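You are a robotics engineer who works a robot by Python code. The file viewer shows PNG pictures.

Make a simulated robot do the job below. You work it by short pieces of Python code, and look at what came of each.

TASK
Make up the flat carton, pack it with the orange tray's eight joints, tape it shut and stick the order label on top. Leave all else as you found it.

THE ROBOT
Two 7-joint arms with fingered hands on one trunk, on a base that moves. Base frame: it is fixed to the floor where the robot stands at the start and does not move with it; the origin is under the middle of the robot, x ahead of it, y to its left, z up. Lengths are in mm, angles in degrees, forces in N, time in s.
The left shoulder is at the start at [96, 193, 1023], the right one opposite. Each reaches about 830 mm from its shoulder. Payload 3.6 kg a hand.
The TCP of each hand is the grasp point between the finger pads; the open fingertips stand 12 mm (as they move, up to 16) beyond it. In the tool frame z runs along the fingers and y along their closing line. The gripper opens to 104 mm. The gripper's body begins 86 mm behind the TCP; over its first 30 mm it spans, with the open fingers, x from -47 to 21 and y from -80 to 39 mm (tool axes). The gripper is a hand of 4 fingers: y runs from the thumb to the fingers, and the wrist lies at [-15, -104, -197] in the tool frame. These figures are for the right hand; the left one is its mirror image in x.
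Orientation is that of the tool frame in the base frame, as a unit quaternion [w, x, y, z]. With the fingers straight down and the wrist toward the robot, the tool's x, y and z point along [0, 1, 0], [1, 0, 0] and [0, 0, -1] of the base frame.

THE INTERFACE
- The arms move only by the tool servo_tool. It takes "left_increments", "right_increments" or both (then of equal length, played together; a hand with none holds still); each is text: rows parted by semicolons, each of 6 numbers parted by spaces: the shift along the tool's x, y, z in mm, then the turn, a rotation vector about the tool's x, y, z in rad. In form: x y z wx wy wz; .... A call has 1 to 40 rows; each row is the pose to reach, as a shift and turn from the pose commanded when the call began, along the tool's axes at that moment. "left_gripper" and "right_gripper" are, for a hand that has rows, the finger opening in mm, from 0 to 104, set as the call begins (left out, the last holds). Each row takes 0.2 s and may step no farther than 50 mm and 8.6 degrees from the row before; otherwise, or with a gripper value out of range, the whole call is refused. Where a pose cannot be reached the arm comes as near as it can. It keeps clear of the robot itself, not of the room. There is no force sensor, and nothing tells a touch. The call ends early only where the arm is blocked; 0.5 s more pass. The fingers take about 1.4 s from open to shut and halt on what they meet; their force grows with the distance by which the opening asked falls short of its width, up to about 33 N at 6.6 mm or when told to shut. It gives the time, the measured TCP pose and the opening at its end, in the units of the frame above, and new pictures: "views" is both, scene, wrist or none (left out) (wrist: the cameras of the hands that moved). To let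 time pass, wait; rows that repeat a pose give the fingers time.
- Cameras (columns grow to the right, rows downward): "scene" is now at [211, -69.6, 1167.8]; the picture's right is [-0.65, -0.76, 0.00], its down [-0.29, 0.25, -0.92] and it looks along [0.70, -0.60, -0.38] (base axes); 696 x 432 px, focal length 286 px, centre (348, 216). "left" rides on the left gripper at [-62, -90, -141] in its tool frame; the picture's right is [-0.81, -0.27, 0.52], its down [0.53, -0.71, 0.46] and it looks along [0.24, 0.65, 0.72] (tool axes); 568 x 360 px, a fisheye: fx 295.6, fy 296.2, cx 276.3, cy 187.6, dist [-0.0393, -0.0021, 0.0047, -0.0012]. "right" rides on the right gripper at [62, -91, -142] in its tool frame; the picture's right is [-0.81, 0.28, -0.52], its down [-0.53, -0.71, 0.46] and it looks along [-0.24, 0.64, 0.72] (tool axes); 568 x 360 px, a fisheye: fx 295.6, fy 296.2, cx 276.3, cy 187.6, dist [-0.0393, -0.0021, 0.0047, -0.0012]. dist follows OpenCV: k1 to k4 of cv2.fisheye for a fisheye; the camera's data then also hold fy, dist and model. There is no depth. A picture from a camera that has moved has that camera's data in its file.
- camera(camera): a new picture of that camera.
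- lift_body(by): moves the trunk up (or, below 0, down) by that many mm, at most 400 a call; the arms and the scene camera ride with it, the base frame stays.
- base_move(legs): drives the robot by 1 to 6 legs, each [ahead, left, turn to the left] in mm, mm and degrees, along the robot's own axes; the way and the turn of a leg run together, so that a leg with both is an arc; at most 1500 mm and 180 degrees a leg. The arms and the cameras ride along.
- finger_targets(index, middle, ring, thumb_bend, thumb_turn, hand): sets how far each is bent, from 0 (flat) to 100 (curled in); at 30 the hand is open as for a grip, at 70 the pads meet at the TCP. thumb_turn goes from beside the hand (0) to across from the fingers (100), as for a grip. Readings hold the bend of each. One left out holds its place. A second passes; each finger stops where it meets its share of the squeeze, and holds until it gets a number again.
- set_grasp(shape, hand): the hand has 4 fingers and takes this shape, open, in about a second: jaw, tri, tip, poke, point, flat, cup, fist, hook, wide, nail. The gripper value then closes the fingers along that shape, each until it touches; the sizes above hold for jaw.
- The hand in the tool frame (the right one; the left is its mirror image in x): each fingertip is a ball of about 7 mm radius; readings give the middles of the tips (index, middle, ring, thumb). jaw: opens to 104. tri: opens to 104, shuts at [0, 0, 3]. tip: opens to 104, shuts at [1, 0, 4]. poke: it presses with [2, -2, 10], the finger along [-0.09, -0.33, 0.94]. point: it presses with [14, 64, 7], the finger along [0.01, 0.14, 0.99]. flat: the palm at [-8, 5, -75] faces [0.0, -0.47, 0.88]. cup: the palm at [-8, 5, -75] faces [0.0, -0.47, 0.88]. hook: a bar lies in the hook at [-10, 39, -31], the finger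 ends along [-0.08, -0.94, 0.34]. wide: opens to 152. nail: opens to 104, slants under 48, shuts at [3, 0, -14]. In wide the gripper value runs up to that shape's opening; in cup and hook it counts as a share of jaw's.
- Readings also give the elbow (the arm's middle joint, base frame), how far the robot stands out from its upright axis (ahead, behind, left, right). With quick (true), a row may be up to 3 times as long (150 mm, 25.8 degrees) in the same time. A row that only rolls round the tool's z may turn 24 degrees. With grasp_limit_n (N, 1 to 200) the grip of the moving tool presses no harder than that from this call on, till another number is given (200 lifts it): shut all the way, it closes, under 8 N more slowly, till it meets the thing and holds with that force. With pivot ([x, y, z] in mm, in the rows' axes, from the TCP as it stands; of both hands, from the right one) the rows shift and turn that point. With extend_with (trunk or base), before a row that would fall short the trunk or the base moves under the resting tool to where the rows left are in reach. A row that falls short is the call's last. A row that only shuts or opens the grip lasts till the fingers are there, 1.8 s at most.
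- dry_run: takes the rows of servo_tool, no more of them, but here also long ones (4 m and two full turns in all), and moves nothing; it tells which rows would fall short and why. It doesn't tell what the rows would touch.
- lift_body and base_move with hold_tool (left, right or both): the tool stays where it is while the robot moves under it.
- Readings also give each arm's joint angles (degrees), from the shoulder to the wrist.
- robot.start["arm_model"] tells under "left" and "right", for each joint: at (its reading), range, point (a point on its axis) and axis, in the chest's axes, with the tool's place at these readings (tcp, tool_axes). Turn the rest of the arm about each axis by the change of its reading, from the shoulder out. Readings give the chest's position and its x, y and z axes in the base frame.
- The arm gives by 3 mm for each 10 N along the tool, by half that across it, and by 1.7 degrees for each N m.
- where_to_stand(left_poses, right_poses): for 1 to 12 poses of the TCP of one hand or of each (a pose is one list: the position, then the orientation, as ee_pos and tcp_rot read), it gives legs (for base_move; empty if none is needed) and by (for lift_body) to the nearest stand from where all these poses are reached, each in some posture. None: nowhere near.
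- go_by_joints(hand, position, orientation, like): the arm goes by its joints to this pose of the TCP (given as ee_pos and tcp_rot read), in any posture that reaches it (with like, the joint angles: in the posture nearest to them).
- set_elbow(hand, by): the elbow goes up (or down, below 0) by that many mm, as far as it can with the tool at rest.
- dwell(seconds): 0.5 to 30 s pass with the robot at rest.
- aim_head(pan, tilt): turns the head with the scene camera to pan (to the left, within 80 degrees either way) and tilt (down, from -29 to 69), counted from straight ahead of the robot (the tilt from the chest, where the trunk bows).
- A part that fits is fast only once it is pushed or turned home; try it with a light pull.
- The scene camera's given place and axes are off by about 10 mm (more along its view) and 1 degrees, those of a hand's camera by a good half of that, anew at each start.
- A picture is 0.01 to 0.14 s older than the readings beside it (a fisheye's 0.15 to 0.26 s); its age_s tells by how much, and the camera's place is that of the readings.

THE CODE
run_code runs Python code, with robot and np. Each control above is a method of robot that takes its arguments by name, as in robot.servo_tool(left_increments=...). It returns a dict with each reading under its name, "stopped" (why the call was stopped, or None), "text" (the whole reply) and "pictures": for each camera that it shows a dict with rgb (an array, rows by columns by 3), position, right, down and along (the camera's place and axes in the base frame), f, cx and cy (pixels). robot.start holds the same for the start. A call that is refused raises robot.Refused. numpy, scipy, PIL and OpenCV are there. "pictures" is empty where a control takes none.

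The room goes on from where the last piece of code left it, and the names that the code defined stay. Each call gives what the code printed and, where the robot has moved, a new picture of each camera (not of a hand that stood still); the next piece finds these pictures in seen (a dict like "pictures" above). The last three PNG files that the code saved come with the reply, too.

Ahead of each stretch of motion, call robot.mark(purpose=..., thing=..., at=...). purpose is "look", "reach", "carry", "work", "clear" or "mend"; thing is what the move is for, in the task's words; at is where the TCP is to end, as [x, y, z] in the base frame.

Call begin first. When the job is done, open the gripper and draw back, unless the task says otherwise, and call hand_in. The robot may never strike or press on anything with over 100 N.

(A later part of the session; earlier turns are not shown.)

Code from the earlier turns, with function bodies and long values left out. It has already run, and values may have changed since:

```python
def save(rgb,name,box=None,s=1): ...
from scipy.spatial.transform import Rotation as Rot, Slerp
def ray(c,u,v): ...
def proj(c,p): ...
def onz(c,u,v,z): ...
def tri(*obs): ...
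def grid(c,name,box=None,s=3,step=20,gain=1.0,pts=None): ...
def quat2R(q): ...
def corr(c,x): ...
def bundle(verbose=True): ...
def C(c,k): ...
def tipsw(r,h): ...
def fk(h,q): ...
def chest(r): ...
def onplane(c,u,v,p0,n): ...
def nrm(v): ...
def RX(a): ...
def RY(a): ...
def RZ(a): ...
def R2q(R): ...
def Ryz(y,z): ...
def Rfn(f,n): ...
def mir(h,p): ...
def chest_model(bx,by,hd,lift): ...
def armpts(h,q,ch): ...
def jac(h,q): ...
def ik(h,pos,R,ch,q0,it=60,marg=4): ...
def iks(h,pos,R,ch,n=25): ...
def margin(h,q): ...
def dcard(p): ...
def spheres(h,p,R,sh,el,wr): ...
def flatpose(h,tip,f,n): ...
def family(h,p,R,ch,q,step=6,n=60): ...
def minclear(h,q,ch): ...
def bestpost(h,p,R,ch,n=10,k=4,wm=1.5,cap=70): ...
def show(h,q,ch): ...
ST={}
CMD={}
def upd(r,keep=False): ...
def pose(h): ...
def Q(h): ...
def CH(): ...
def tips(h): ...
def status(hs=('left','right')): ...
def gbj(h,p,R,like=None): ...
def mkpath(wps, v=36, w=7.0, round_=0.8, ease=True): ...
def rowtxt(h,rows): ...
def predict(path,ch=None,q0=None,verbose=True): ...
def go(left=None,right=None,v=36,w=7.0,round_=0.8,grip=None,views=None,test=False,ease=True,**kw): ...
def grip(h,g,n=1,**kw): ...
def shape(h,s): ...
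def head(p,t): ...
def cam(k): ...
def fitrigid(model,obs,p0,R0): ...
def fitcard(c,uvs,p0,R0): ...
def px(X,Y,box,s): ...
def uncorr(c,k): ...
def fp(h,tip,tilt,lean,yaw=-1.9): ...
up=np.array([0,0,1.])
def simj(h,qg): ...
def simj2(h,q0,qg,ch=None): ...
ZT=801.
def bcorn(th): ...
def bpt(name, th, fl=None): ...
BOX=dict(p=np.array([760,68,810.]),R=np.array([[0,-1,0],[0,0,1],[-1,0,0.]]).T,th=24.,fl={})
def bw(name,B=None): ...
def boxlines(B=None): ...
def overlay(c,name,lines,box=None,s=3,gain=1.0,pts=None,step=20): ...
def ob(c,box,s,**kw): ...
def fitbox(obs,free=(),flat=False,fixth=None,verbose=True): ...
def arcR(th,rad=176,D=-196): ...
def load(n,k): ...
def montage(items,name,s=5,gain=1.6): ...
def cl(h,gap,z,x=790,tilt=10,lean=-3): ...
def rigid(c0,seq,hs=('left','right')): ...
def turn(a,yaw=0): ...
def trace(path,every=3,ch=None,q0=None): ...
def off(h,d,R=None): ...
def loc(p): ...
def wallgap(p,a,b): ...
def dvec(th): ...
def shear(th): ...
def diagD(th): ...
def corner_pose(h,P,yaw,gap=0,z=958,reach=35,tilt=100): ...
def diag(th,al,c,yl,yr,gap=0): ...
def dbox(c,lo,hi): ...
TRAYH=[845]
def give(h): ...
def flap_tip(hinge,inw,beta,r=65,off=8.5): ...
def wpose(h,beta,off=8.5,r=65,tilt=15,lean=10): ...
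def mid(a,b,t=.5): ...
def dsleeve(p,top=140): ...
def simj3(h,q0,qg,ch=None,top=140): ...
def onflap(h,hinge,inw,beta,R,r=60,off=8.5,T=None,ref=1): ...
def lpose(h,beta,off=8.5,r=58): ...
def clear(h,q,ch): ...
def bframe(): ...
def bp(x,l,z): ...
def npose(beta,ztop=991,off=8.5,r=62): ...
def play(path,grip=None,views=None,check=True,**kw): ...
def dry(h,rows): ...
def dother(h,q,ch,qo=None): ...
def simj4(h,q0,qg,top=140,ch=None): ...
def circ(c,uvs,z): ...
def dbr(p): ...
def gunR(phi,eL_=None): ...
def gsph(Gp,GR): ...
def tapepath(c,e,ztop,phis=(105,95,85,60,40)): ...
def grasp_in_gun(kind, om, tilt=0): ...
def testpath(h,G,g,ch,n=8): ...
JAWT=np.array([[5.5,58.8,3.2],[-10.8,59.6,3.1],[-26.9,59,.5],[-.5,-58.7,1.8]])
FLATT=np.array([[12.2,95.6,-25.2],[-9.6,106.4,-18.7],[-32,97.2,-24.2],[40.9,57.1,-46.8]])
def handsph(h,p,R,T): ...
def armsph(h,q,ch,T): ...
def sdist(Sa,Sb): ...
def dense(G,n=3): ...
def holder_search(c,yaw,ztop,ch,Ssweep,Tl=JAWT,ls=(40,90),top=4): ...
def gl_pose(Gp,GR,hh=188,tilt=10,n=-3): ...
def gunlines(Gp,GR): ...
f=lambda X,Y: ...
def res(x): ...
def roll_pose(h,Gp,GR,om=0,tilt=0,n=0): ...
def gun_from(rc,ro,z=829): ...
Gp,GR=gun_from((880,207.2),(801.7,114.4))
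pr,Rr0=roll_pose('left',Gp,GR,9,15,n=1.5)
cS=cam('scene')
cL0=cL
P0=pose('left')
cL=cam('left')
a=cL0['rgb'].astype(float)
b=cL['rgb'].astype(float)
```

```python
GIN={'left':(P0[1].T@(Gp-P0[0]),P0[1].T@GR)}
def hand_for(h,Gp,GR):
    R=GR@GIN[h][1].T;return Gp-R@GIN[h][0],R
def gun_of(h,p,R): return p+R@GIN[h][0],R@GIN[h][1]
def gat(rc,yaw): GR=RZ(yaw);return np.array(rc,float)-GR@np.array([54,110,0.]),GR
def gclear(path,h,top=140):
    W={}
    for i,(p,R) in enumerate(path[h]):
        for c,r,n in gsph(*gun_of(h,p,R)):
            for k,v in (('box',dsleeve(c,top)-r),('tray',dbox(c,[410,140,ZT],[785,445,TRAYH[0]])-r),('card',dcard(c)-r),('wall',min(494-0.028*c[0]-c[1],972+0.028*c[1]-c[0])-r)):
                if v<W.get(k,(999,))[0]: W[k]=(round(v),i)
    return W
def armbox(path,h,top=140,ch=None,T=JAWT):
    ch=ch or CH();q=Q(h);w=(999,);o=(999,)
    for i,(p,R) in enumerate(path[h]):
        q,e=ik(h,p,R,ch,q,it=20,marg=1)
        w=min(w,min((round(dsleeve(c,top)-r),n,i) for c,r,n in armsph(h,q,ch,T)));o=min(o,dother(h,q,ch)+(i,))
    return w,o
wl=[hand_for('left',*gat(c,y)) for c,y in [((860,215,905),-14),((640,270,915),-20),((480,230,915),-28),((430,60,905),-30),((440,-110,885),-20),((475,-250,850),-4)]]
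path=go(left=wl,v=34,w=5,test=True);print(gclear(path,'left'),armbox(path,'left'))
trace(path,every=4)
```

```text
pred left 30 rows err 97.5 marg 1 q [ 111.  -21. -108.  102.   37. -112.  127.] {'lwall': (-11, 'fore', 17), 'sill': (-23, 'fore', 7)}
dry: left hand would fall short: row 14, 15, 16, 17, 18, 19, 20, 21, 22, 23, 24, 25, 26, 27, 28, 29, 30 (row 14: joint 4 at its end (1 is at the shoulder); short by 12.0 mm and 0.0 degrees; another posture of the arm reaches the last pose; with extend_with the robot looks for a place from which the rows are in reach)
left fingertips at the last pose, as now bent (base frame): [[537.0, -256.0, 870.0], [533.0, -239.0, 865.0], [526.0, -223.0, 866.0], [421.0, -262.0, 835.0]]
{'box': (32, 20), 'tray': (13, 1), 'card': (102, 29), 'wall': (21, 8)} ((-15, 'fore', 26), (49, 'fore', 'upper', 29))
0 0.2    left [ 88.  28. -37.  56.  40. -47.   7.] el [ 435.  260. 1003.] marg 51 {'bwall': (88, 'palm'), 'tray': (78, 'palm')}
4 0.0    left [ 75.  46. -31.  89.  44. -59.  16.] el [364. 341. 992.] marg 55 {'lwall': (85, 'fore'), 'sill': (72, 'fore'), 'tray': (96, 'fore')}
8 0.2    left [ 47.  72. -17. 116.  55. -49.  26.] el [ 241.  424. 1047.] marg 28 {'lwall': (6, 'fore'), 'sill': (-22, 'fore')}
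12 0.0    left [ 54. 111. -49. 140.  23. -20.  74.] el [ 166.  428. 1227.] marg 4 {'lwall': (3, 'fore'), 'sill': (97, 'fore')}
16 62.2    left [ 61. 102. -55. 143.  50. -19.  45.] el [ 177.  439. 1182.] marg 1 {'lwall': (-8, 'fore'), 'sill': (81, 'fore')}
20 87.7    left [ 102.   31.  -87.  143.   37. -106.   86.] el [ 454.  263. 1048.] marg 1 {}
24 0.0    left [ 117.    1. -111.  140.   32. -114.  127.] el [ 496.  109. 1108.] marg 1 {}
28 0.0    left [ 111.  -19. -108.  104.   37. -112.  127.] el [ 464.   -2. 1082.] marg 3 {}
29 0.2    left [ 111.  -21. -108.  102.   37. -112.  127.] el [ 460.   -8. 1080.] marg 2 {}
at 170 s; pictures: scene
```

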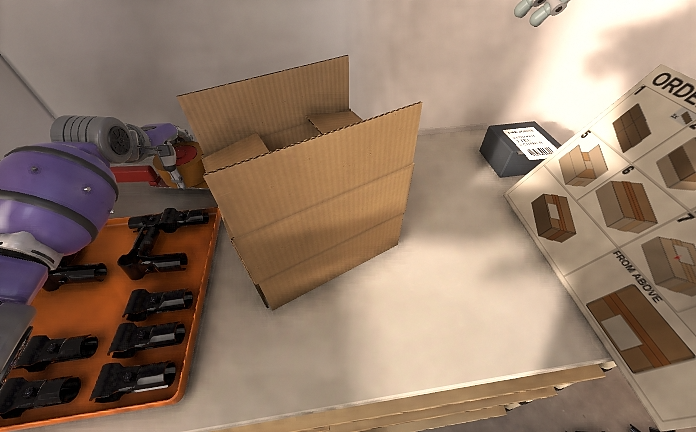

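```python
def simseq(h,start,q0,wl,ch,qo=None,top=140,T=JAWT,gun=True,v=34,w=5,every=0):
    keep=CMD[h];CMD[h]=start
    try: path=mkpath({h:wl},v,w)
    finally: CMD[h]=keep
    q=q0.copy();W={};em=0;mm=999
    for i,(p,R) in enumerate(path[h]):
        q,e=ik(h,p,R,ch,q,it=20,marg=1);em=max(em,e);mm=min(mm,margin(h,q))
        d={k:v_[0] for k,v_ in clear(h,q,ch).items()};S=armsph(h,q,ch,T)
        d['armbox']=round(min(dsleeve(c,top)-r for c,r,n in S))
        if qo is not None: d['other']=dother(h,q,ch,qo)[0]
        for k,v_ in d.items():
            if v_<W.get(k,(999,))[0]: W[k]=(v_,i)
        if every and i%every==0: print(i,np.round(p),end='');show(h,q,ch)
    print(h,len(path[h]),'rows err',round(em),'marg',round(mm),np.round(q),{k:v for k,v in W.items() if v[0]<70},'gun',gclear(path,h,top) if gun else '')
    return q,path
ch1=chest_model(105.5,-65.5,0,270)
qr,e=ik('right',*CMD['right'],ch1,Q('right'))
s0=hand_for('left',*gat((780,240,915),-16));q0,e=ik('left',*s0,CH(),Q('left'));show('left',q0,CH())
s1=(s0[0]+[0,0,150],s0[1]);q1,e=ik('left',*s1,ch1,q0);show('left',q1,ch1)
def gtilt(c,yaw,t): GR=RZ(yaw)@RY(-t);return np.array(c,float)-GR@np.array([54,110,0.]),GR
print('front');_=simseq('left',s1,q1,[hand_for('left',*gat(c,y)) for c,y in [((640,265,980),-20),((480,200,915),-28),((430,50,895),-30),((440,-110,875),-20),((475,-240,835),-8)]],ch1,qr,every=4)
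print('over');_=simseq('left',s1,q1,[hand_for('left',*gtilt(c,y,t)) for c,y,t in [((760,220,1140),-20,10),((620,20,1145),-25,15),((480,-150,1130),-25,10),((465,-200,950),-20,0),((475,-240,835),-8,0)]],ch1,qr,every=4)
```

```text
left [ 76.  46. -31.  89.  45. -60.  16.] el [363. 344. 996.] marg 55 {'lwall': (82, 'fore'), 'sill': (69, 'fore')}
    left [ 68.  40. -37.  72.  47. -53.   9.] el [ 350.  315. 1172.] marg 62 {}
front
0 [ 772.  236. 1063.]    left [ 66.  41. -37.  74.  47. -53.  10.] el [ 343.  320. 1168.] marg 62 {}
4 [664. 255. 998.]    left [ 42.  57. -32.  97.  48. -44.  18.] el [ 241.  384. 1153.] marg 47 {'lwall': (46, 'fore'), 'sill': (91, 'fore')}
8 [547. 223. 945.]    left [ 13.  68. -23. 117.  31. -33.  36.] el [ 157.  415. 1173.] marg 27 {'lwall': (17, 'fore'), 'sill': (96, 'fore')}
12 [460. 142. 910.]    left [ -5.  59. -20. 130.   9. -38.  42.] el [ 105.  391. 1130.] marg 14 {'lwall': (42, 'fore'), 'sill': (67, 'fore')}
16 [430.  13. 893.]    left [ -0.  33. -36. 133. -10. -56.  36.] el [  92.  286. 1031.] marg 11 {'sill': (96, 'fore')}
20 [ 441. -120.  875.]    left [  4.   4. -48. 115. -36. -64.  40.] el [ 99. 130. 988.] marg 27 {}
24 [ 472. -238.  840.]    left [ 11. -20. -50.  80. -58. -63.  61.] el [ 141.    3. 1012.] marg 3 {'table': (90, 'palm')}
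left 26 rows err 0 marg 2 [ 12. -21. -50.  77. -59. -63.  63.] {'lwall': (15, 9), 'sill': (53, 14), 'armbox': (21, 16)} gun {'box': (32, 16), 'tray': (21, 14), 'card': (111, 25), 'wall': (25, 4)}
over
0 [ 777.  232. 1075.]    left [ 67.  40. -37.  74.  47. -53.  10.] el [ 347.  318. 1172.] marg 62 {}
4 [ 729.  173. 1143.]    left [ 61.  47. -32.  98.  43. -55.  22.] el [ 315.  345. 1164.] marg 46 {'lwall': (83, 'fore')}
8 [ 653.   65. 1146.]    left [ 54.  42. -34. 121.  27. -67.  39.] el [ 310.  325. 1132.] marg 23 {}
12 [ 573.  -39. 1143.]    left [ 55.  28. -45. 134.  11. -86.  48.] el [ 335.  258. 1098.] marg 10 {}
16 [ 490. -140. 1133.]    left [  57.    8.  -62.  136.   -5. -107.   53.] el [ 357.  148. 1082.] marg 8 {}
20 [ 469. -186. 1024.]    left [  49.    5.  -75.  122.  -15. -101.   61.] el [ 320.  127. 1048.] marg 14 {}
24 [ 469. -224.  898.]    left [ 41.  -2. -80.  97. -23. -90.  75.] el [ 282.   90. 1027.] marg 21 {}
left 28 rows err 0 marg 7 [ 39.  -9. -82.  77. -28. -84.  85.] {'armbox': (27, 11)} gun {'box': (-2, 18), 'tray': (176, 24), 'card': (111, 27), 'wall': (44, 0)}
at 170 s; pictures: none, as the robot has not moved
```

```python
s0=hand_for('left',*gat((825,225,945),-16))
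go(left=[off('left',[-6,3,35]),s0],v=30)
r=upd(robot.lift_body(by=140,hold_tool='right'));print(r['stopped']);status()
wl=[hand_for('left',*gtilt(c,y,t)) for c,y,t in [((790,200,1150),-18,8),((630,10,1155),-20,12),((470,-175,1140),-10,8),((468,-215,960),-8,0),((475,-240,848),-6,0)]]
path=go(left=wl,v=36,w=5,test=True);print(gclear(path,'left'),armbox(path,'left'))
```

```text
None
left tcp [ 822.8  218.4 1083.9] err [0. 0. 0.] rot [0. 0. 0.] q [ 74.  26. -25.  57.  39. -58.  -3.] el [395.8, 254.8, 1170.3] w 101.0 {}
right tcp [ 589.9 -269.  1247.9] err [0. 0. 0.] rot [0. 0. 0.] q [ 70.  59. -25. 102.  98. -87. 113.] el [291.4, -519.1, 1214.8] w 0.0 {}
t 174.3 base [105.5, -65.5, 0.1] chest [114.9, -63.5, 1291.8]
pred left 27 rows err 0.3 marg 1 q [ 27. -14. -67.  81. -42. -81.  73.] {}
dry: every row is in reach
left fingertips at the last pose, as now bent (base frame): [[538.0, -248.0, 870.0], [535.0, -232.0, 865.0], [528.0, -215.0, 866.0], [422.0, -251.0, 836.0]]
{'box': (28, 12), 'tray': (187, 24), 'card': (112, 26), 'wall': (59, 0)} ((39, 'fing', 11), (89, 'fore', 'upper', 18))
at 174 s; pictures: scene, left
```

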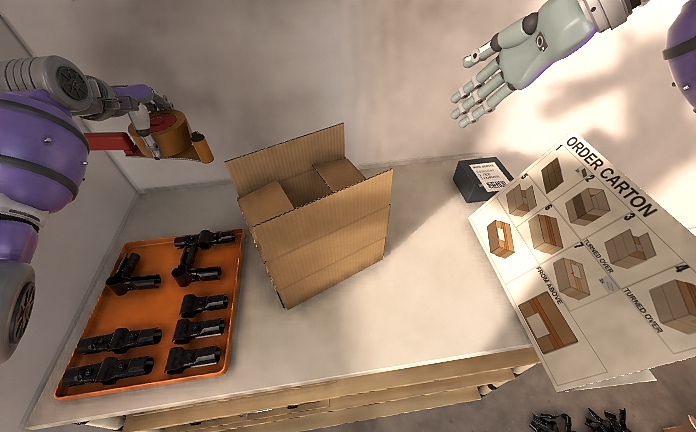

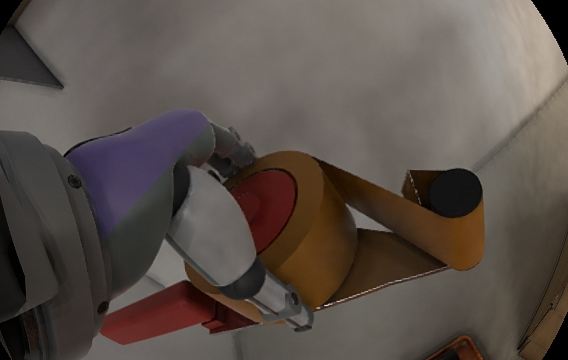

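```python
ch=CH()
for c,y in (((475,-240,829),-6),((500,-290,829),5)):
  Gp_,GR_=gat(c,y)
  for om in (0,-15,15):
    p,R=roll_pose('right',Gp_,GR_,om,15,1.5);print(c,y,om)
    for q in bestpost('right',p,R,ch,n=6,k=2): show('right',q,ch)
for yaw in (40,48,56):
  for om in (-15,0,15):
    p,R=roll_pose('right',np.zeros(3),np.eye(3),om,15,1.5)
    for zt in (991,901):
      G=tapepath((640,-80),RZ(yaw)@[0,1,0],zt);b=testpath('right',G,(p,R),ch,n=5)
      print(yaw,om,zt,'marg',round(b[1]),'err',round(b[2]),{k:v for k,v in b[3].items() if v<70},np.round(b[4][0]),np.round(b[4][6]))
```

```text
(475, -240, 829) -6 0
    right [ 26.  50. -65. 121. -22. -69.  87.] el [ 193. -480. 1076.] marg 23 {'card': (73, 'fore'), 'table': (83, 'palm')}
    right [  64.   51. -111.  121.  -17.  -77.  113.] el [ 295. -482. 1142.] marg 23 {'card': (85, 'fore'), 'table': (83, 'palm')}
(475, -240, 829) -6 -15
    right [ -7.   4. -15. 119. -35. -57.  44.] el [  50. -271.  986.] marg 25 {'table': (83, 'palm')}
    right [ 13.  36. -48. 119. -29. -78.  80.] el [ 150. -420. 1021.] marg 25 {'table': (83, 'palm')}
(475, -240, 829) -6 15
    right [  60.   59. -106.  120.  -23.  -58.  103.] el [ 264. -508. 1154.] marg 24 {'card': (71, 'fore'), 'table': (83, 'palm')}
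    right [ 22.  56. -60. 120. -19. -50.  78.] el [ 177. -501. 1096.] marg 24 {'card': (74, 'fore'), 'table': (83, 'palm')}
(500, -290, 829) 5 0
    right [ -5.   3.   9. 116.  18. -48. -16.] el [  62. -275.  983.] marg 26 {'table': (83, 'palm')}
    right [ -4.  35. -15. 116.   1. -41.  33.] el [  85. -428. 1030.] marg 28 {'table': (83, 'palm')}
(500, -290, 829) 5 -15
    right [  74.   54. -120.  117.  -14.  -72.  120.] el [ 303. -495. 1176.] marg 27 {'card': (98, 'fore'), 'table': (83, 'palm')}
    right [ 22.  53. -56. 117. -18. -63.  87.] el [ 182. -492. 1087.] marg 27 {'card': (74, 'fore'), 'table': (83, 'palm')}
(500, -290, 829) 5 15
    right [ -2.   3.  16. 113.  38. -56. -40.] el [  79. -282.  980.] marg 26 {'table': (83, 'palm')}
    right [ -4.  38. -10. 113.  29. -34.   3.] el [  88. -442. 1039.] marg 31 {'table': (83, 'palm')}
40 -15 991 marg 7 err 0 {} [ 40.  13. -16.  88.  -9. -49. 139.] [  22.   -3.  -66.   83. -111.  -75.  165.]
40 -15 901 marg 2 err 0 {'table': 28, 'tray': 62} [ 36.   8. -11.  74. 162.  33. -39.] [ 16. -13. -52.  58.  48.  76.   8.]
40 0 991 marg 13 err 0 {} [ 39.  18. -25.  86. 151.  41. -25.] [ 27.   0. -69.  79.  61.  76. -17.]
40 0 901 marg 15 err 0 {'table': -4, 'tray': 66} [ 53.  29. -64.  69. 140.  46.  21.] [ 39.  -6. -96.  50.  84. 100.  -3.]
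40 15 991 marg 23 err 0 {'table': 49} [ 55.  33. -63.  80. 135.  53.  12.] [ 47.   6. -96.  76.  77.  92. -27.]
40 15 901 marg 17 err 0 {'table': -34, 'tray': 69} [ 52.  24. -65.  59. 118.  49.  31.] [ 39.  -6. -92.  43.  70.  98.  -6.]
48 -15 991 marg 6 err 0 {} [ 48.  22. -29.  81.   2. -43. 144.] [  23.    7.  -71.   94. -107.  -71.  166.]
48 -15 901 marg 1 err 51 {'table': 34} [ 43.  14. -23.  66.  -7. -27. 142.] [ 32.  10. -87.  76. -98. -88. 171.]
48 0 991 marg 7 err 0 {} [ 56.  32. -55.  79. 157.  39.  -1.] [ 41.  11. -91.  88.  79.  87. -18.]
48 0 901 marg 21 err 0 {'table': 5} [ 41.   9. -17.  61. 135.  15. -18.] [ 18.  -2. -56.  62.  39.  75.  10.]
48 15 991 marg 34 err 0 {'table': 50} [ 54.  29. -56.  73. 129.  38.  13.] [ 40.  13. -87.  84.  66.  81. -19.]
48 15 901 marg 20 err 0 {'table': -27} [ 44.  10. -26.  50.  71.  22.  43.] [ 20.  -3. -51.  55.  25.  79.  11.]
56 -15 991 marg 4 err 0 {} [ 63.  31. -56.  73.  12. -32. 158.] [ 34.  18. -86. 102. -96. -78. 168.]
56 -15 901 marg 1 err 0 {'table': 41} [ 73.  28. -88.  56. 163.  21.  30.] [ 21.  11. -72.  80.  64.  73.   8.]
56 0 991 marg 1 err 0 {} [ 47.  15. -22.  71.  -3. -23. 127.] [ -9. -20. -17.  95. -27.  49.  57.]
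56 0 901 marg 7 err 0 {'table': 10} [45.  2. -3. 51. 41. -6. 61.] [  3.  -8. -28.  71.   1.  63.  38.]
56 15 991 marg 30 err 0 {'table': 51} [ 65.  30. -72.  64. 125.  33.  31.] [ 48.  20. -98.  89.  70.  85. -14.]
56 15 901 marg 32 err 0 {'table': -24} [ 57.  15. -59.  36.  80.  29.  64.] [ 27.   9. -71.  62.  42.  82.   9.]
at 174 s; pictures: none, as the robot has not moved
```

```python
robot.mark(purpose='carry',thing='tape gun',at=[475,-245,831])
play(path);status(('left',));print(np.round(tips('left')))
cL=cam('left');Gp_,GR_=gun_of('left',*pose('left'));overlay(cL,'/tmp/a.png',gunlines(Gp_,GR_),s=2,gain=1.5)
```

```text
left tcp [ 476.1 -246.3  853.4] err [ 1.4 -0.5  3. ] rot [-0.3  0.   0.1] q [ 47. -10. -89.  80. -18. -92.  92.] el [303.5, 47.6, 1037.1] w 99.8 {}
t 180.0 base [105.5, -65.5, 0.1] chest [112.5, -63.2, 1292.2]
[[ 537. -250.  870.]
 [ 535. -232.  865.]
 [ 529. -216.  867.]
 [ 421. -249.  836.]]
at 180 s; pictures: scene, left, a.png
```

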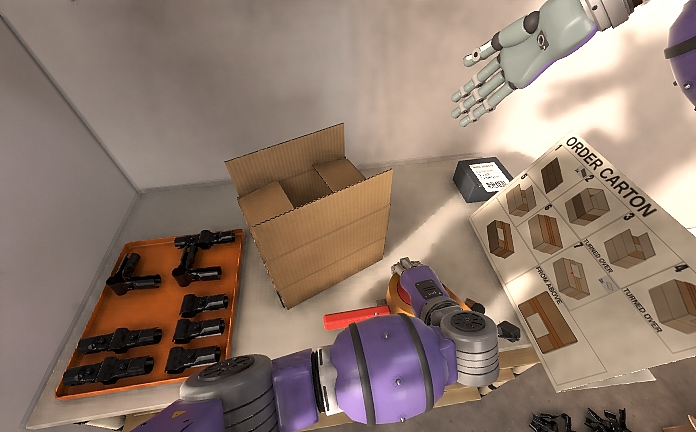

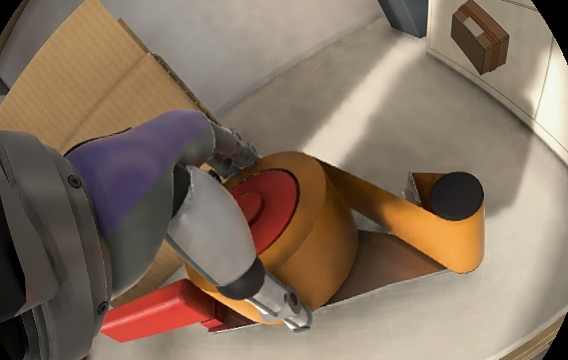

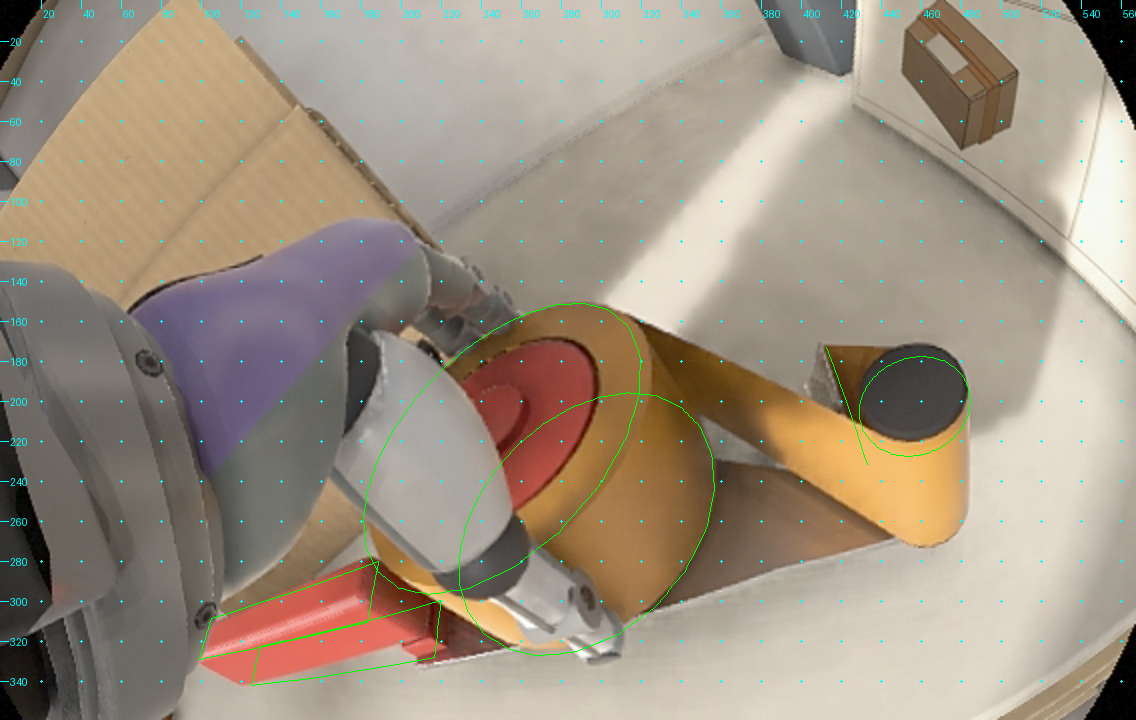

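```python
go(left=[off('left',[0,0,-22])],v=9);status(('left',));print(np.round(tips('left')))
robot.mark(purpose='clear',thing='tape gun',at=[465,-235,900])
grip('left',136)
go(left=[(CMD['left'][0]-CMD['left'][1][:,2]*35,CMD['left'][1]),off('left',[-15,15,75])],v=30);status(('left',))
cL=cam('left');cS=cam('scene')
print(BOX)
overlay(cL,'/tmp/a.png',gunlines(*gat((475,-240,829),-6)),s=2,gain=1.2)
overlay(cS,'/tmp/b.png',boxlines(),box=(200,100,420,330),s=4,gain=1.2)
```

```text
left tcp [ 477.6 -246.5  832.6] err [ 2.9 -0.7  4.2] rot [-0.2  0.  -0. ] q [ 46. -10. -90.  76. -19. -89.  93.] el [298.7, 48.5, 1033.0] w 100.4 {}
t 181.2 base [105.5, -65.5, 0.1] chest [112.5, -63.2, 1292.2]
[[ 539. -249.  849.]
 [ 536. -232.  844.]
 [ 530. -216.  846.]
 [ 422. -250.  815.]]
left tcp [ 462.  -229.8  905.4] err [2.3 1.  2. ] rot [-0.1  0.   0.2] q [  48.   -6.  -87.   94.  -18. -102.   86.] el [305.9, 66.0, 1039.1] w 137.9 {}
t 184.3 base [105.5, -65.5, 0.1] chest [112.1, -63.2, 1292.5]
{'p': array([691.1,  84.6, 940.7]), 'R': array([[ 0.3, -0.9,  0. ],
       [-0.9, -0.3, -0. ],
       [ 0. , -0. , -1. ]]), 'th': np.float64(91.47271996596537), 'fl': {'AB-': np.float64(80.5599132554319), 'CD-': np.float64(85.33933788945976), 'AD-': np.float64(-1.119303950076198), 'BC-': np.float64(1.8607612400610412)}}
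at 184 s; pictures: scene, left, a.png, b.png
```

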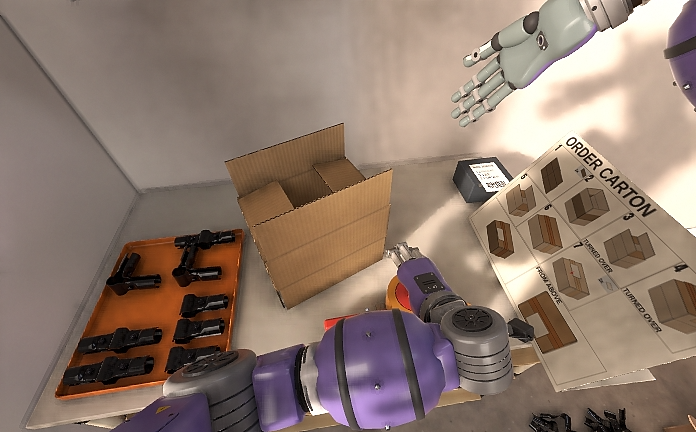

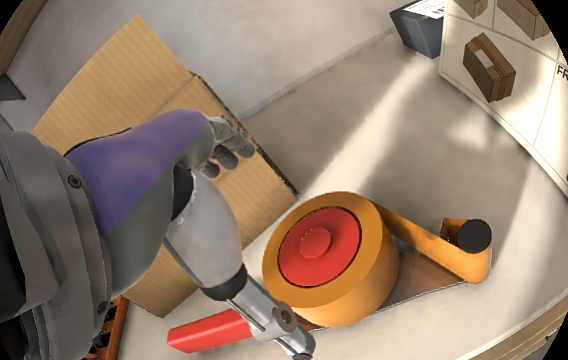

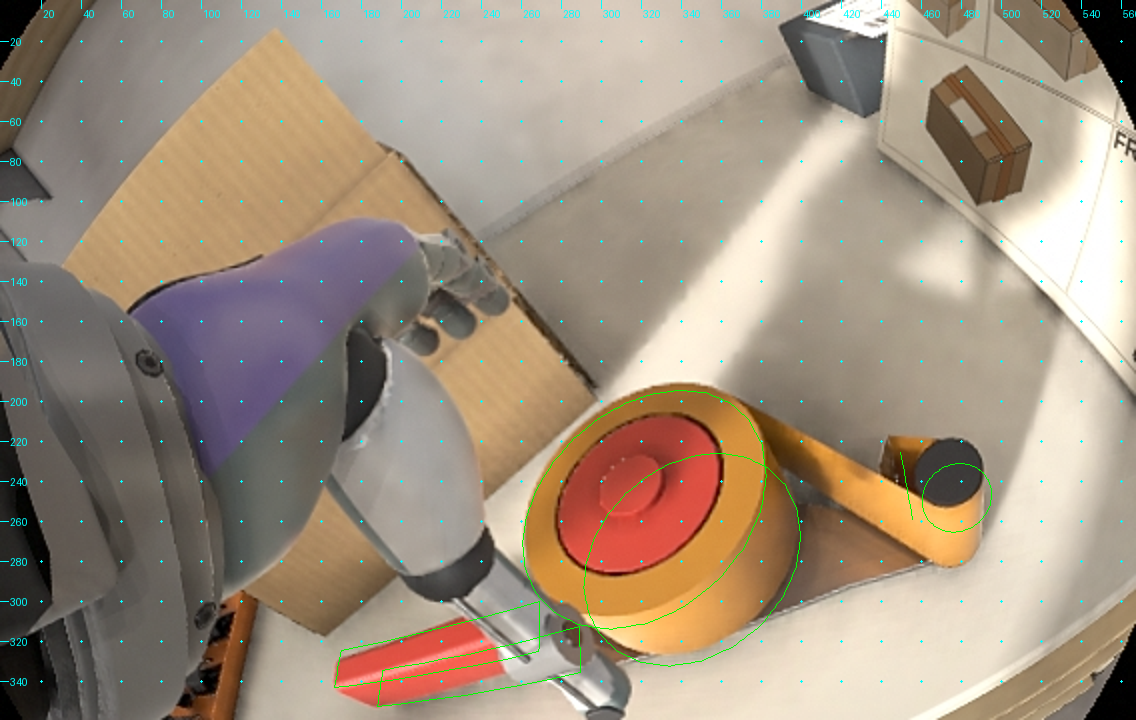

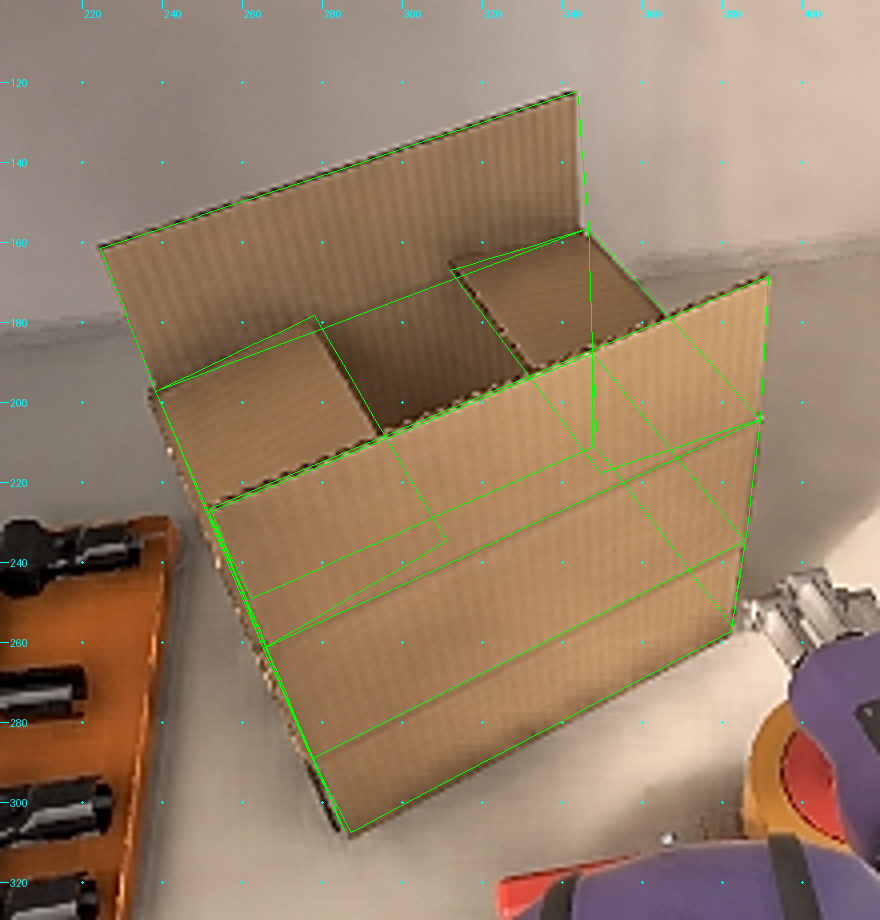

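```python
bc,eL,eX=bframe();yaw0=np.degrees(np.arctan2(eX[1],eX[0]));print(np.round(bc),yaw0)
def clp(h,c,yaw,gap,z,tilt=10,lean=1.8,x=0,half=130):
    s=1 if h=='left' else -1
    return fp(h,np.array([c[0],c[1],z])+RZ(yaw)@np.array([x,s*(half+5+gap),0]),tilt,lean,yaw)
ch=CH();c1=(635,-70);yaw1=47
for h in ('left','right'):
    print(h,'start')
    for q in bestpost(h,*clp(h,bc,yaw0,0,945),ch,n=8,k=3):
        show(h,q,ch)
        qq=q
        for t in np.linspace(0,1,5): qq,e=ik(h,*clp(h,bc[:2]*(1-t)+np.array(c1)*t,yaw0*(1-t)+yaw1*t,0,950),ch,qq)
        print('  ->',round(e),end='');show(h,qq,ch)
print(Q('left'),Q('right'))
```

```text
[650. -66. 941.] 19.916264896095836
left start
    left [ 51.  27. -31. 105.  51. -93. 150.] el [ 325.  257. 1077.] marg 22 {}
  -> 0    left [  37.    6.  -24.  121.   15. -111.  168.] el [ 280.  148. 1013.] marg 4 {}
    left [ 79.  45. -73. 105.  70. -65. 165.] el [ 353.  331. 1197.] marg 7 {'lwall': (95, 'fore')}
  -> 0    left [  37.    6.  -24.  121.   15. -111.  168.] el [ 280.  148. 1013.] marg 4 {}
    left [  42.   -4.   -1.  105.   20. -113.  121.] el [ 306.  109. 1029.] marg 2 {}
  -> 0    left [  37.    6.  -24.  121.   15. -111.  168.] el [ 280.  148. 1013.] marg 4 {}
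right start
    right [ 76.  25. -50.  62.  81. -88.  94.] el [ 400. -369. 1173.] marg 27 {}
  -> 15    right [ 89.   9. -56.  26.  82. -97.  55.] el [ 438. -283. 1230.] marg 18 {}
    right [ 98.  31. -96.  62. 117. -67.  91.] el [ 412. -392. 1258.] marg 47 {}
  -> 16    right [ 97.  11. -95.  26. 121. -88.  54.] el [ 441. -289. 1254.] marg 24 {}
    right [  75.   24.  -47.   62. -101.   89.  -86.] el [ 400. -365. 1168.] marg 26 {}
  -> 15    right [  89.    9.  -54.   26. -100.   97. -125.] el [ 438. -282. 1228.] marg 18 {}
[  48.4   -6.5  -87.    94.4  -17.7 -102.    86.1] [ 69.5  59.  -25.  102.1  97.5 -87.  112.4]
at 184 s; pictures: none, as the robot has not moved
```

```python
for h,q00,tl in (('left',np.array([51,27,-31,105,51,-93,150.]),(0,10,25,40,55)),('right',np.array([76,25,-50,62,81,-88,94.]),(25,40,55))):
  for c1 in ((635,-70),(625,-90)):
    for tilt in tl:
        q,e0=ik(h,*clp(h,bc,yaw0,0,945,tilt),ch,q00);qq=q
        for t in np.linspace(0,1,5): qq,e=ik(h,*clp(h,bc[:2]*(1-t)+np.array(c1)*t,yaw0*(1-t)+yaw1*t,0,950,tilt),ch,qq)
        print(h,c1,tilt,round(e0),np.round(q),round(margin(h,q)),'->',round(e),np.round(qq),round(margin(h,qq)),np.round(armpts(h,qq,ch)[3]))
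```

```text
left (635, -70) 0 0 [ 56.  25. -29.  94.  59. -97. 148.] 18 -> 4 [  38.    6.  -17.  116.   27. -111.  168.] 4 [ 289.  154. 1018.]
left (635, -70) 10 0 [ 51.  27. -31. 105.  51. -93. 150.] 22 -> 0 [  37.    6.  -24.  121.   15. -111.  168.] 4 [ 280.  148. 1013.]
left (635, -70) 25 0 [ 43.  30. -35. 118.  35. -86. 153.] 19 -> 0 [  33.    6.  -37.  125.   -4. -108.  168.] 4 [ 262.  146. 1004.]
left (635, -70) 40 0 [ 36.  32. -41. 126.  14. -78. 155.] 17 -> 0 [  30.    6.  -49.  124.  -23. -103.  168.] 4 [241. 143. 995.]
left (635, -70) 55 0 [ 26.  32. -46. 127. -11. -68. 158.] 14 -> 0 [ 24.   5. -56. 118. -45. -95. 167.] 5 [207. 132. 984.]
left (625, -90) 0 0 [ 56.  25. -29.  94.  59. -97. 148.] 18 -> 7 [  37.    3.  -18.  118.   23. -111.  168.] 4 [ 281.  137. 1013.]
left (625, -90) 10 0 [ 51.  27. -31. 105.  51. -93. 150.] 22 -> 3 [  35.    2.  -26.  122.   11. -111.  168.] 4 [ 272.  130. 1008.]
left (625, -90) 25 0 [ 43.  30. -35. 118.  35. -86. 153.] 19 -> 0 [  33.    3.  -39.  125.   -8. -109.  168.] 4 [ 257.  127. 1001.]
left (625, -90) 40 0 [ 36.  32. -41. 126.  14. -78. 155.] 17 -> 0 [  29.    3.  -51.  123.  -27. -104.  168.] 4 [235. 124. 992.]
left (625, -90) 55 0 [ 26.  32. -46. 127. -11. -68. 158.] 14 -> 0 [ 24.   2. -58. 116. -47. -96. 168.] 4 [203. 115. 983.]
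right (635, -70) 25 0 [ 64.  36. -46.  83.  79. -74.  95.] 41 -> 0 [ 80.  20. -49.  44.  87. -89.  53.] 26 [ 416. -341. 1187.]
right (635, -70) 40 0 [ 52.  43. -42.  95.  76. -57.  91.] 49 -> 0 [ 69.  29. -44.  59.  95. -78.  47.] 37 [ 376. -390. 1145.]
right (635, -70) 55 0 [ 40.  46. -38. 101.  75. -38.  81.] 43 -> 0 [ 59.  34. -40.  63. 106. -68.  32.] 47 [ 342. -413. 1116.]
right (625, -90) 25 0 [ 64.  36. -46.  83.  79. -74.  95.] 41 -> 0 [ 78.  24. -49.  49.  88. -90.  54.] 25 [ 406. -362. 1180.]
right (625, -90) 40 0 [ 52.  43. -42.  95.  76. -57.  91.] 49 -> 0 [ 67.  32. -43.  62.  96. -79.  47.] 36 [ 366. -406. 1144.]
right (625, -90) 55 0 [ 40.  46. -38. 101.  75. -38.  81.] 43 -> 0 [ 58.  37. -39.  65. 108. -69.  32.] 46 [ 331. -427. 1117.]
at 184 s; pictures: none, as the robot has not moved
```

```python
c1=(635,-72)
def clp2(h,c,yaw,gap,z,tilt,lean,lag=0,x=0,half=130):
    s=1 if h=='left' else -1
    return fp(h,np.array([c[0],c[1],z])+RZ(yaw)@np.array([x,s*(half+5+gap),0]),tilt,lean,yaw-lag)
for lean in (2,15,30):
  for lag in (0,14):
    for tilt in (10,35):
        h='left';q,e0=ik(h,*clp2(h,bc,yaw0,0,955,tilt,lean,0),ch,np.array([51,27,-31,105,51,-93,150.]));qq=q
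        for t in np.linspace(0,1,5): qq,e=ik(h,*clp2(h,bc[:2]*(1-t)+np.array(c1)*t,yaw0*(1-t)+yaw1*t,0,960,tilt,lean,lag*t),ch,qq)
        print(lean,lag,tilt,round(e0),np.round(q),round(margin(h,q)),'->',round(e),np.round(qq),round(margin(h,qq)),np.round(armpts(h,qq,ch)[3]),np.round(armpts(h,qq,ch)[4]))
```

```text
2 0 10 0 [ 52.  27. -30. 106.  52. -94. 151.] 21 -> 5 [  37.    5.  -24.  122.   15. -111.  168.] 4 [ 282.  147. 1014.] [ 452.   31. 1218.]
2 0 35 0 [ 39.  32. -39. 125.  23. -82. 155.] 17 -> 0 [  33.    6.  -45.  125.  -16. -107.  168.] 4 [ 256.  142. 1000.] [ 381.  -51. 1176.]
2 14 10 0 [ 52.  27. -30. 106.  52. -94. 151.] 21 -> 0 [  42.   16.  -29.  122.   33. -107.  167.] 5 [ 301.  204. 1035.] [ 457.   48. 1222.]
2 14 35 0 [ 39.  32. -39. 125.  23. -82. 155.] 17 -> 0 [  36.   18.  -48.  132.   -0. -101.  168.] 4 [ 266.  207. 1016.] [ 369.  -11. 1176.]
15 0 10 0 [ 42.  31. -21. 109.  60. -83. 145.] 27 -> 0 [  28.    9.  -19.  132.   18. -100.  168.] 4 [235. 171. 995.] [ 411.   68. 1201.]
15 0 35 0 [ 28.  35. -28. 128.  27. -67. 153.] 16 -> 0 [ 20.   7. -40. 133. -22. -91. 168.] 4 [190. 150. 981.] [ 347.  -19. 1156.]
15 14 10 0 [ 42.  31. -21. 109.  60. -83. 145.] 27 -> 0 [ 33.  25. -23. 130.  39. -90. 168.] 4 [ 254.  251. 1027.] [ 426.   96. 1201.]
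15 14 35 0 [ 28.  35. -28. 128.  27. -67. 153.] 16 -> 0 [ 22.  21. -39. 138.  -3. -85. 167.] 5 [201. 224. 997.] [ 343.   28. 1156.]
30 0 10 0 [ 31.  34. -12. 109.  73. -69. 135.] 35 -> 0 [ 14.  17. -14. 138.  24. -76. 168.] 4 [162. 214. 988.] [ 369.  107. 1160.]
30 0 35 0 [ 15.  35. -17. 127.  36. -48. 147.] 17 -> 0 [  0.   2. -29. 137. -24. -63. 163.] 7 [ 87. 126. 978.] [ 313.   13. 1120.]
30 14 10 0 [ 31.  34. -12. 109.  73. -69. 135.] 35 -> 0 [ 18.  31. -14. 133.  46. -68. 161.] 11 [ 182.  283. 1019.] [ 395.  145. 1160.]
30 14 35 0 [ 15.  35. -17. 127.  36. -48. 147.] 17 -> 3 [  2.  15. -24. 140.  -0. -59. 157.] 4 [ 99. 201. 985.] [ 319.   67. 1118.]
at 184 s; pictures: none, as the robot has not moved
```

```python
WIDET=np.array([[6,62,0],[-11,60,4],[-28,57,1],[0,-60,1.]])
def sweep(c,yaw,zt,g,ch,phis=(105,95,85,62,42)):
    G=tapepath(c,RZ(yaw)@[0,1,0],zt,phis);b=testpath('right',G,g,ch,n=5);S=[]
    for i in range(2,7): S+=armsph('right',b[4][i],ch,WIDET)
    for Gp_,GR_ in dense(G[2:]): S+=gsph(Gp_,GR_)
    return b,S
def holdpose(c,yaw,zt,l,x,az,pit=0,lean=0,ref=None):
    e=RZ(yaw)@[0,1,0];ex=np.cross(e,up);y=np.cos(np.radians(az))*ex+np.sin(np.radians(az))*e
    R=Rot.from_rotvec(e*np.radians(lean)).as_matrix()@Ryz(y,-up)@RX(-pit)
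    tp=np.array([R@mir('left',t) for t in JAWT]);o=np.zeros(3) if ref is None else tp[ref]*[1,1,0]
    return np.array([c[0],c[1],zt+7-tp[:,2].min()])+l*e+x*ex-o,R
g=roll_pose('right',np.zeros(3),np.eye(3),10,15,1.5)
for c in ((650,-66),(640,-95)):
 for yaw in (36,42,48):
    b,S=sweep(c,yaw,991,g,ch);print(c,yaw,'right marg',round(b[1]),round(b[2]))
    for az in (-180,-160,-140,-120):
        out=[]
        for (l,x,ref) in ((80,0,None),(85,62,1)):
            p,R=holdpose(c,yaw,991,l,x,az,ref=ref);best=(-999,)
            q,e=ik('left',p,R,ch,np.array([92,31,-77,51,114,-85,-88.]))
            if e>1: out.append(('err',round(e)));continue
            for qq in family('left',p,R,ch,q,step=12,n=12):
                d=sdist(armsph('left',qq,ch,JAWT),S)[0] if ref else 30;cl_=min(v[0] for v in clear('left',qq,ch).values())
                best=max(best,(min(d,cl_,30)+min(margin('left',qq),20),d,cl_,round(margin('left',qq)),np.round(qq).tolist()))
            out.append(best[1:])
        print('   ',az,out)
```

```text
(650, -66) 36 right marg 21 0
    -180 [(30, 146, 23, [100.0, 12.0, -107.0, 44.0, 134.0, -92.0, -117.0]), ('err', 50)]
    -160 [(30, 154, 35, [97.0, 22.0, -96.0, 59.0, 127.0, -80.0, -94.0]), ('err', 19)]
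    -140 [(30, 168, 34, [79.0, 28.0, -63.0, 72.0, 99.0, -81.0, -67.0]), (3, 148, 28, [99.0, 29.0, -103.0, 47.0, 136.0, -77.0, -95.0])]
    -120 [(30, 188, 22, [58.0, 18.0, -28.0, 84.0, 66.0, -93.0, -48.0]), (12, 116, 22, [109.0, 40.0, -119.0, 72.0, 142.0, -52.0, -75.0])]
(650, -66) 42 right marg 26 0
    -180 [(30, 150, 29, [101.0, 16.0, -106.0, 52.0, 134.0, -86.0, -109.0]), ('err', 30)]
    -160 [(30, 160, 38, [97.0, 26.0, -96.0, 65.0, 126.0, -75.0, -87.0]), (-20, 141, 23, [98.0, 17.0, -105.0, 27.0, 137.0, -92.0, -113.0])]
    -140 [(30, 177, 29, [69.0, 25.0, -49.0, 78.0, 86.0, -86.0, -59.0]), (18, 144, 30, [80.0, 34.0, -60.0, 61.0, 101.0, -85.0, -77.0])]
    -120 [(30, 182, 25, [56.0, 20.0, -30.0, 89.0, 65.0, -90.0, -40.0]), (12, 114, 37, [66.0, 40.0, -46.0, 82.0, 87.0, -78.0, -50.0])]
(650, -66) 48 right marg 1 0
    -180 [(30, 154, 31, [97.0, 20.0, -97.0, 58.0, 127.0, -84.0, -99.0]), ('err', 12)]
    -160 [(30, 167, 42, [92.0, 28.0, -88.0, 71.0, 118.0, -73.0, -77.0]), (24, 148, 32, [96.0, 29.0, -95.0, 48.0, 128.0, -83.0, -98.0])]
    -140 [(30, 186, 28, [64.0, 24.0, -42.0, 83.0, 79.0, -87.0, -51.0]), (18, 151, 23, [66.0, 31.0, -36.0, 72.0, 84.0, -92.0, -67.0])]
    -120 [(30, 176, 23, [52.0, 17.0, -25.0, 94.0, 57.0, -92.0, -35.0]), (12, 125, 26, [53.0, 32.0, -24.0, 91.0, 71.0, -89.0, -43.0])]
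(640, -95) 36 right marg 6 0
    -180 [(30, 149, 26, [100.0, 11.0, -106.0, 48.0, 134.0, -89.0, -113.0]), ('err', 42)]
    -160 [(30, 158, 38, [97.0, 21.0, -96.0, 61.0, 126.0, -77.0, -91.0]), ('err', 13)]
    -140 [(30, 173, 41, [83.0, 27.0, -73.0, 75.0, 103.0, -74.0, -64.0]), (18, 151, 36, [96.0, 30.0, -95.0, 54.0, 128.0, -75.0, -88.0])]
    -120 [(30, 193, 28, [60.0, 20.0, -37.0, 87.0, 70.0, -87.0, -42.0]), (12, 121, 24, [110.0, 38.0, -119.0, 77.0, 140.0, -48.0, -70.0])]
(640, -95) 42 right marg 1 0
    -180 [(30, 153, 30, [101.0, 14.0, -105.0, 55.0, 134.0, -83.0, -105.0]), ('err', 22)]
    -160 [(30, 164, 40, [92.0, 24.0, -88.0, 68.0, 118.0, -75.0, -81.0]), (17, 143, 27, [99.0, 20.0, -104.0, 39.0, 137.0, -86.0, -106.0])]
    -140 [(30, 182, 31, [69.0, 23.0, -50.0, 80.0, 84.0, -84.0, -55.0]), (18, 162, 24, [71.0, 28.0, -45.0, 67.0, 88.0, -91.0, -71.0])]
    -120 [(30, 186, 26, [56.0, 18.0, -32.0, 92.0, 63.0, -89.0, -36.0]), (12, 133, 34, [62.0, 35.0, -40.0, 86.0, 81.0, -81.0, -45.0])]
(640, -95) 48 right marg 27 0
    -180 [(30, 158, 34, [97.0, 18.0, -97.0, 61.0, 127.0, -81.0, -95.0]), ('err', 2)]
    -160 [(30, 172, 45, [92.0, 26.0, -89.0, 73.0, 117.0, -70.0, -73.0]), (24, 151, 36, [96.0, 29.0, -95.0, 55.0, 128.0, -79.0, -93.0])]
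    -140 [(30, 192, 29, [64.0, 22.0, -44.0, 85.0, 77.0, -86.0, -47.0]), (18, 156, 24, [65.0, 30.0, -38.0, 77.0, 83.0, -91.0, -62.0])]
    -120 [(30, 184, 29, [55.0, 19.0, -34.0, 96.0, 60.0, -86.0, -28.0]), (12, 144, 22, [50.0, 25.0, -20.0, 94.0, 64.0, -93.0, -41.0])]
at 184 s; pictures: none, as the robot has not moved
```

```python
def wallhand(h,c,yaw,gap,z,tilt,lean,lag=0,x=0,half=130):
    s=1 if h=='left' else -1;p,R=clp2(h,c,yaw,gap,z,tilt,lean,lag,x,half);n=RZ(yaw)@np.array([0,s,0.])
    d=min((p+R@mir(h,t)-np.array([c[0],c[1],0]))@n for t in FLATT[:3]);return p+n*(half+5+gap-d),R
c1=np.array([645,-85.]);yaw1=45
Lp=lambda t,gap,z:wallhand('left',bc[:2]*(1-t)+c1*t,yaw0*(1-t)+yaw1*t,gap,z,10,6,17*t,x=-8)
Rp_=lambda t,gap,z:wallhand('right',bc[:2]*(1-t)+c1*t,yaw0*(1-t)+yaw1*t,gap,z,38,7,0)
robot.mark(purpose='reach',thing='carton',at=[float(x) for x in Lp(0,0,960)[0]])
shape('left','flat')
w1=off('left',[-10,50,190]);w3=Lp(0,35,1120)
wl=[w1,(mid(w1,w3)[0]+[25,0,10],mid(w1,w3)[1]),w3,Lp(0,18,960)]
r3=Rp_(0,35,1090)
wr=[CMD['right'],mid(CMD['right'],r3,.5),r3,Rp_(0,18,955)]
path=go(left=wl,right=wr,v=38,w=7,test=True)
def both(path,top=140,Tl=FLATT,Tr=FLATT,ch=None,q0=None):
    ch=ch or CH();q={h:Q(h) if not q0 else q0[h] for h in('left','right')};W={};N=len(list(path.values())[0])
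    for i in range(N):
        for h in path: q[h],e=ik(h,*path[h][i],ch,q[h],it=20,marg=1)
        S={'left':armsph('left',q['left'],ch,Tl),'right':armsph('right',q['right'],ch,Tr)}
        d={'arms':sdist(S['left'],S['right'])}
        for h in path: d[h+'box']=min((round(dsleeve(c,top)-r),n) for c,r,n in S[h])
        for k,v in d.items():
            if v[0]<W.get(k,(999,))[0]: W[k]=v+(i,)
    return W
print(both(path))
print([round(min(dsleeve(p+R@mir('left',t)) for t in FLATT)) for p,R in path['left']])
```

```text
pred left 29 rows err 88.0 marg 1 q [ 46.  29. -23. 111.  54. -94. 148.] {}
pred right 29 rows err 0.3 marg 28 q [ 52.  41. -35.  89.  83. -63.  85.] {}
dry: every row is in reach
left fingertips at the last pose, as now bent (base frame): [[611.0, 83.0, 977.0], [591.0, 75.0, 963.0], [571.0, 65.0, 969.0], [639.0, 100.0, 1035.0]]
right fingertips at the last pose, as now bent (base frame): [[717.0, -210.0, 981.0], [706.0, -210.0, 959.0], [683.0, -218.0, 953.0], [715.0, -219.0, 1034.0]]
{'arms': (85, 'fore', 'upper', 4), 'leftbox': (-8, 'fing', 20), 'rightbox': (15, 'fing', 28)}
[48, 47, 45, 43, 44, 60, 65, 62, 62, 61, 60, 58, 57, 55, 53, 50, 47, 45, 42, 43, 45, 49, 52, 45, 34, 30, 27, 24, 23]
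at 185 s; pictures: scene, left
```

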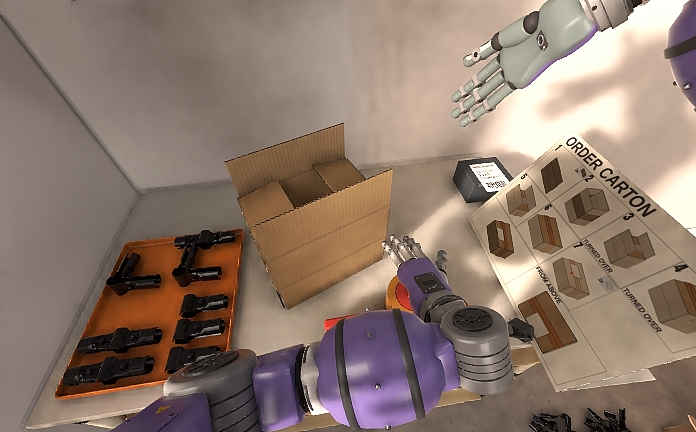

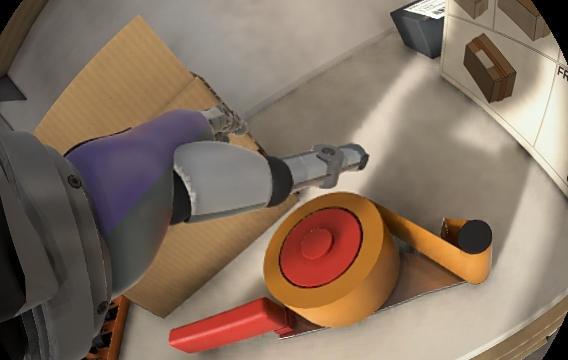

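```python
trace({'left':path['left']},every=3)
w1=(CMD['left'][0]+[5,40,170],RY(-10)@CMD['left'][1])
w2=(np.array([560,-60,1165.]),RX(-12)@RY(-14)@CMD['left'][1])
w2b=(np.array([610,70,1175.]),mid(w2,w3,.5)[1])
wl=[w1,w2,w2b,w3,Lp(0,18,960)]
wr=[CMD['right'],CMD['right'],mid(CMD['right'],r3,.4),r3,Rp_(0,18,955)]
path=go(left=wl,right=wr,v=38,w=7,test=True);print(both(path))
trace({'left':path['left']},every=3)
```

```text
0 0.1    left [  49.   -6.  -87.   96.  -17. -103.   85.] el [ 312.   66. 1040.] marg 12 {}
3 0.4    left [  41.  -10.  -71.  112.  -30. -113.   60.] el [ 280.   50. 1024.] marg 2 {}
6 4.0    left [  31.  -22.  -56.  122.  -45. -114.   36.] el [ 235.  -10. 1027.] marg 1 {}
9 23.1    left [  33.  -22.  -42.  126.  -38. -114.   44.] el [ 248.   -5. 1030.] marg 1 {}
12 42.8    left [  37.  -22.  -28.  127.  -28. -114.   56.] el [ 269.    0. 1038.] marg 1 {}
15 60.8    left [  41.  -22.  -14.  126.  -19. -114.   68.] el [ 289.    6. 1047.] marg 1 {}
18 76.6    left [  43.  -22.   -3.  125.  -10. -114.   83.] el [ 301.   11. 1052.] marg 1 {}
21 88.0    left [  46.  -22.    8.  124.   -0. -114.   98.] el [ 314.   16. 1059.] marg 1 {}
24 0.0    left [  60.   29.  -19.  113.   64. -108.  156.] el [ 354.  271. 1118.] marg 7 {}
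27 0.0    left [ 47.  29. -23. 111.  55. -95. 149.] el [ 308.  272. 1071.] marg 20 {}
28 0.1    left [ 46.  29. -23. 111.  54. -94. 148.] el [ 304.  271. 1068.] marg 21 {}
pred left 33 rows err 84.5 marg 1 q [ 45.  28. -23. 111.  54. -94. 148.] {}
pred right 33 rows err 0.3 marg 28 q [ 52.  41. -35.  89.  83. -63.  85.] {}
dry: every row is in reach
left fingertips at the last pose, as now bent (base frame): [[611.0, 83.0, 977.0], [591.0, 75.0, 963.0], [571.0, 65.0, 969.0], [639.0, 100.0, 1035.0]]
right fingertips at the last pose, as now bent (base frame): [[717.0, -210.0, 981.0], [706.0, -210.0, 959.0], [683.0, -218.0, 953.0], [715.0, -219.0, 1034.0]]
{'arms': (85, 'fore', 'upper', 4), 'leftbox': (13, 'palm', 32), 'rightbox': (15, 'fing', 32)}
0 0.1    left [  49.   -6.  -87.   96.  -18. -103.   86.] el [ 312.   65. 1040.] marg 12 {}
3 0.0    left [  50.   -6.  -80.  111.  -25. -114.   72.] el [ 318.   67. 1044.] marg 1 {}
6 0.0    left [  46.   -5.  -65.  125.  -33. -113.   53.] el [ 308.   74. 1035.] marg 2 {}
9 0.0    left [  48.    3.  -46.  134.  -19. -107.   48.] el [ 329.  127. 1044.] marg 8 {}
12 0.0    left [  49.    2.  -29.  133.  -10. -111.   52.] el [ 334.  126. 1048.] marg 4 {}
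15 0.1    left [  48.  -19.   -5.  128.  -21. -114.   37.] el [ 324.   27. 1063.] marg 1 {}
18 20.9    left [  53.  -22.   10.  123.  -21. -114.   43.] el [ 341.   18. 1083.] marg 1 {}
21 52.2    left [  53.  -22.   12.  121.  -16. -114.   62.] el [ 339.   18. 1081.] marg 1 {}
24 78.1    left [  50.  -22.   13.  122.   -7. -114.   85.] el [ 331.   19. 1073.] marg 1 {}
27 0.4    left [  65.   28.  -18.  112.   66. -112.  157.] el [ 369.  267. 1136.] marg 3 {}
30 0.0    left [ 50.  29. -21. 112.  57. -99. 151.] el [ 319.  270. 1080.] marg 16 {}
32 0.1    left [ 45.  28. -23. 111.  54. -94. 148.] el [ 304.  269. 1066.] marg 21 {}
at 185 s; pictures: scene
```

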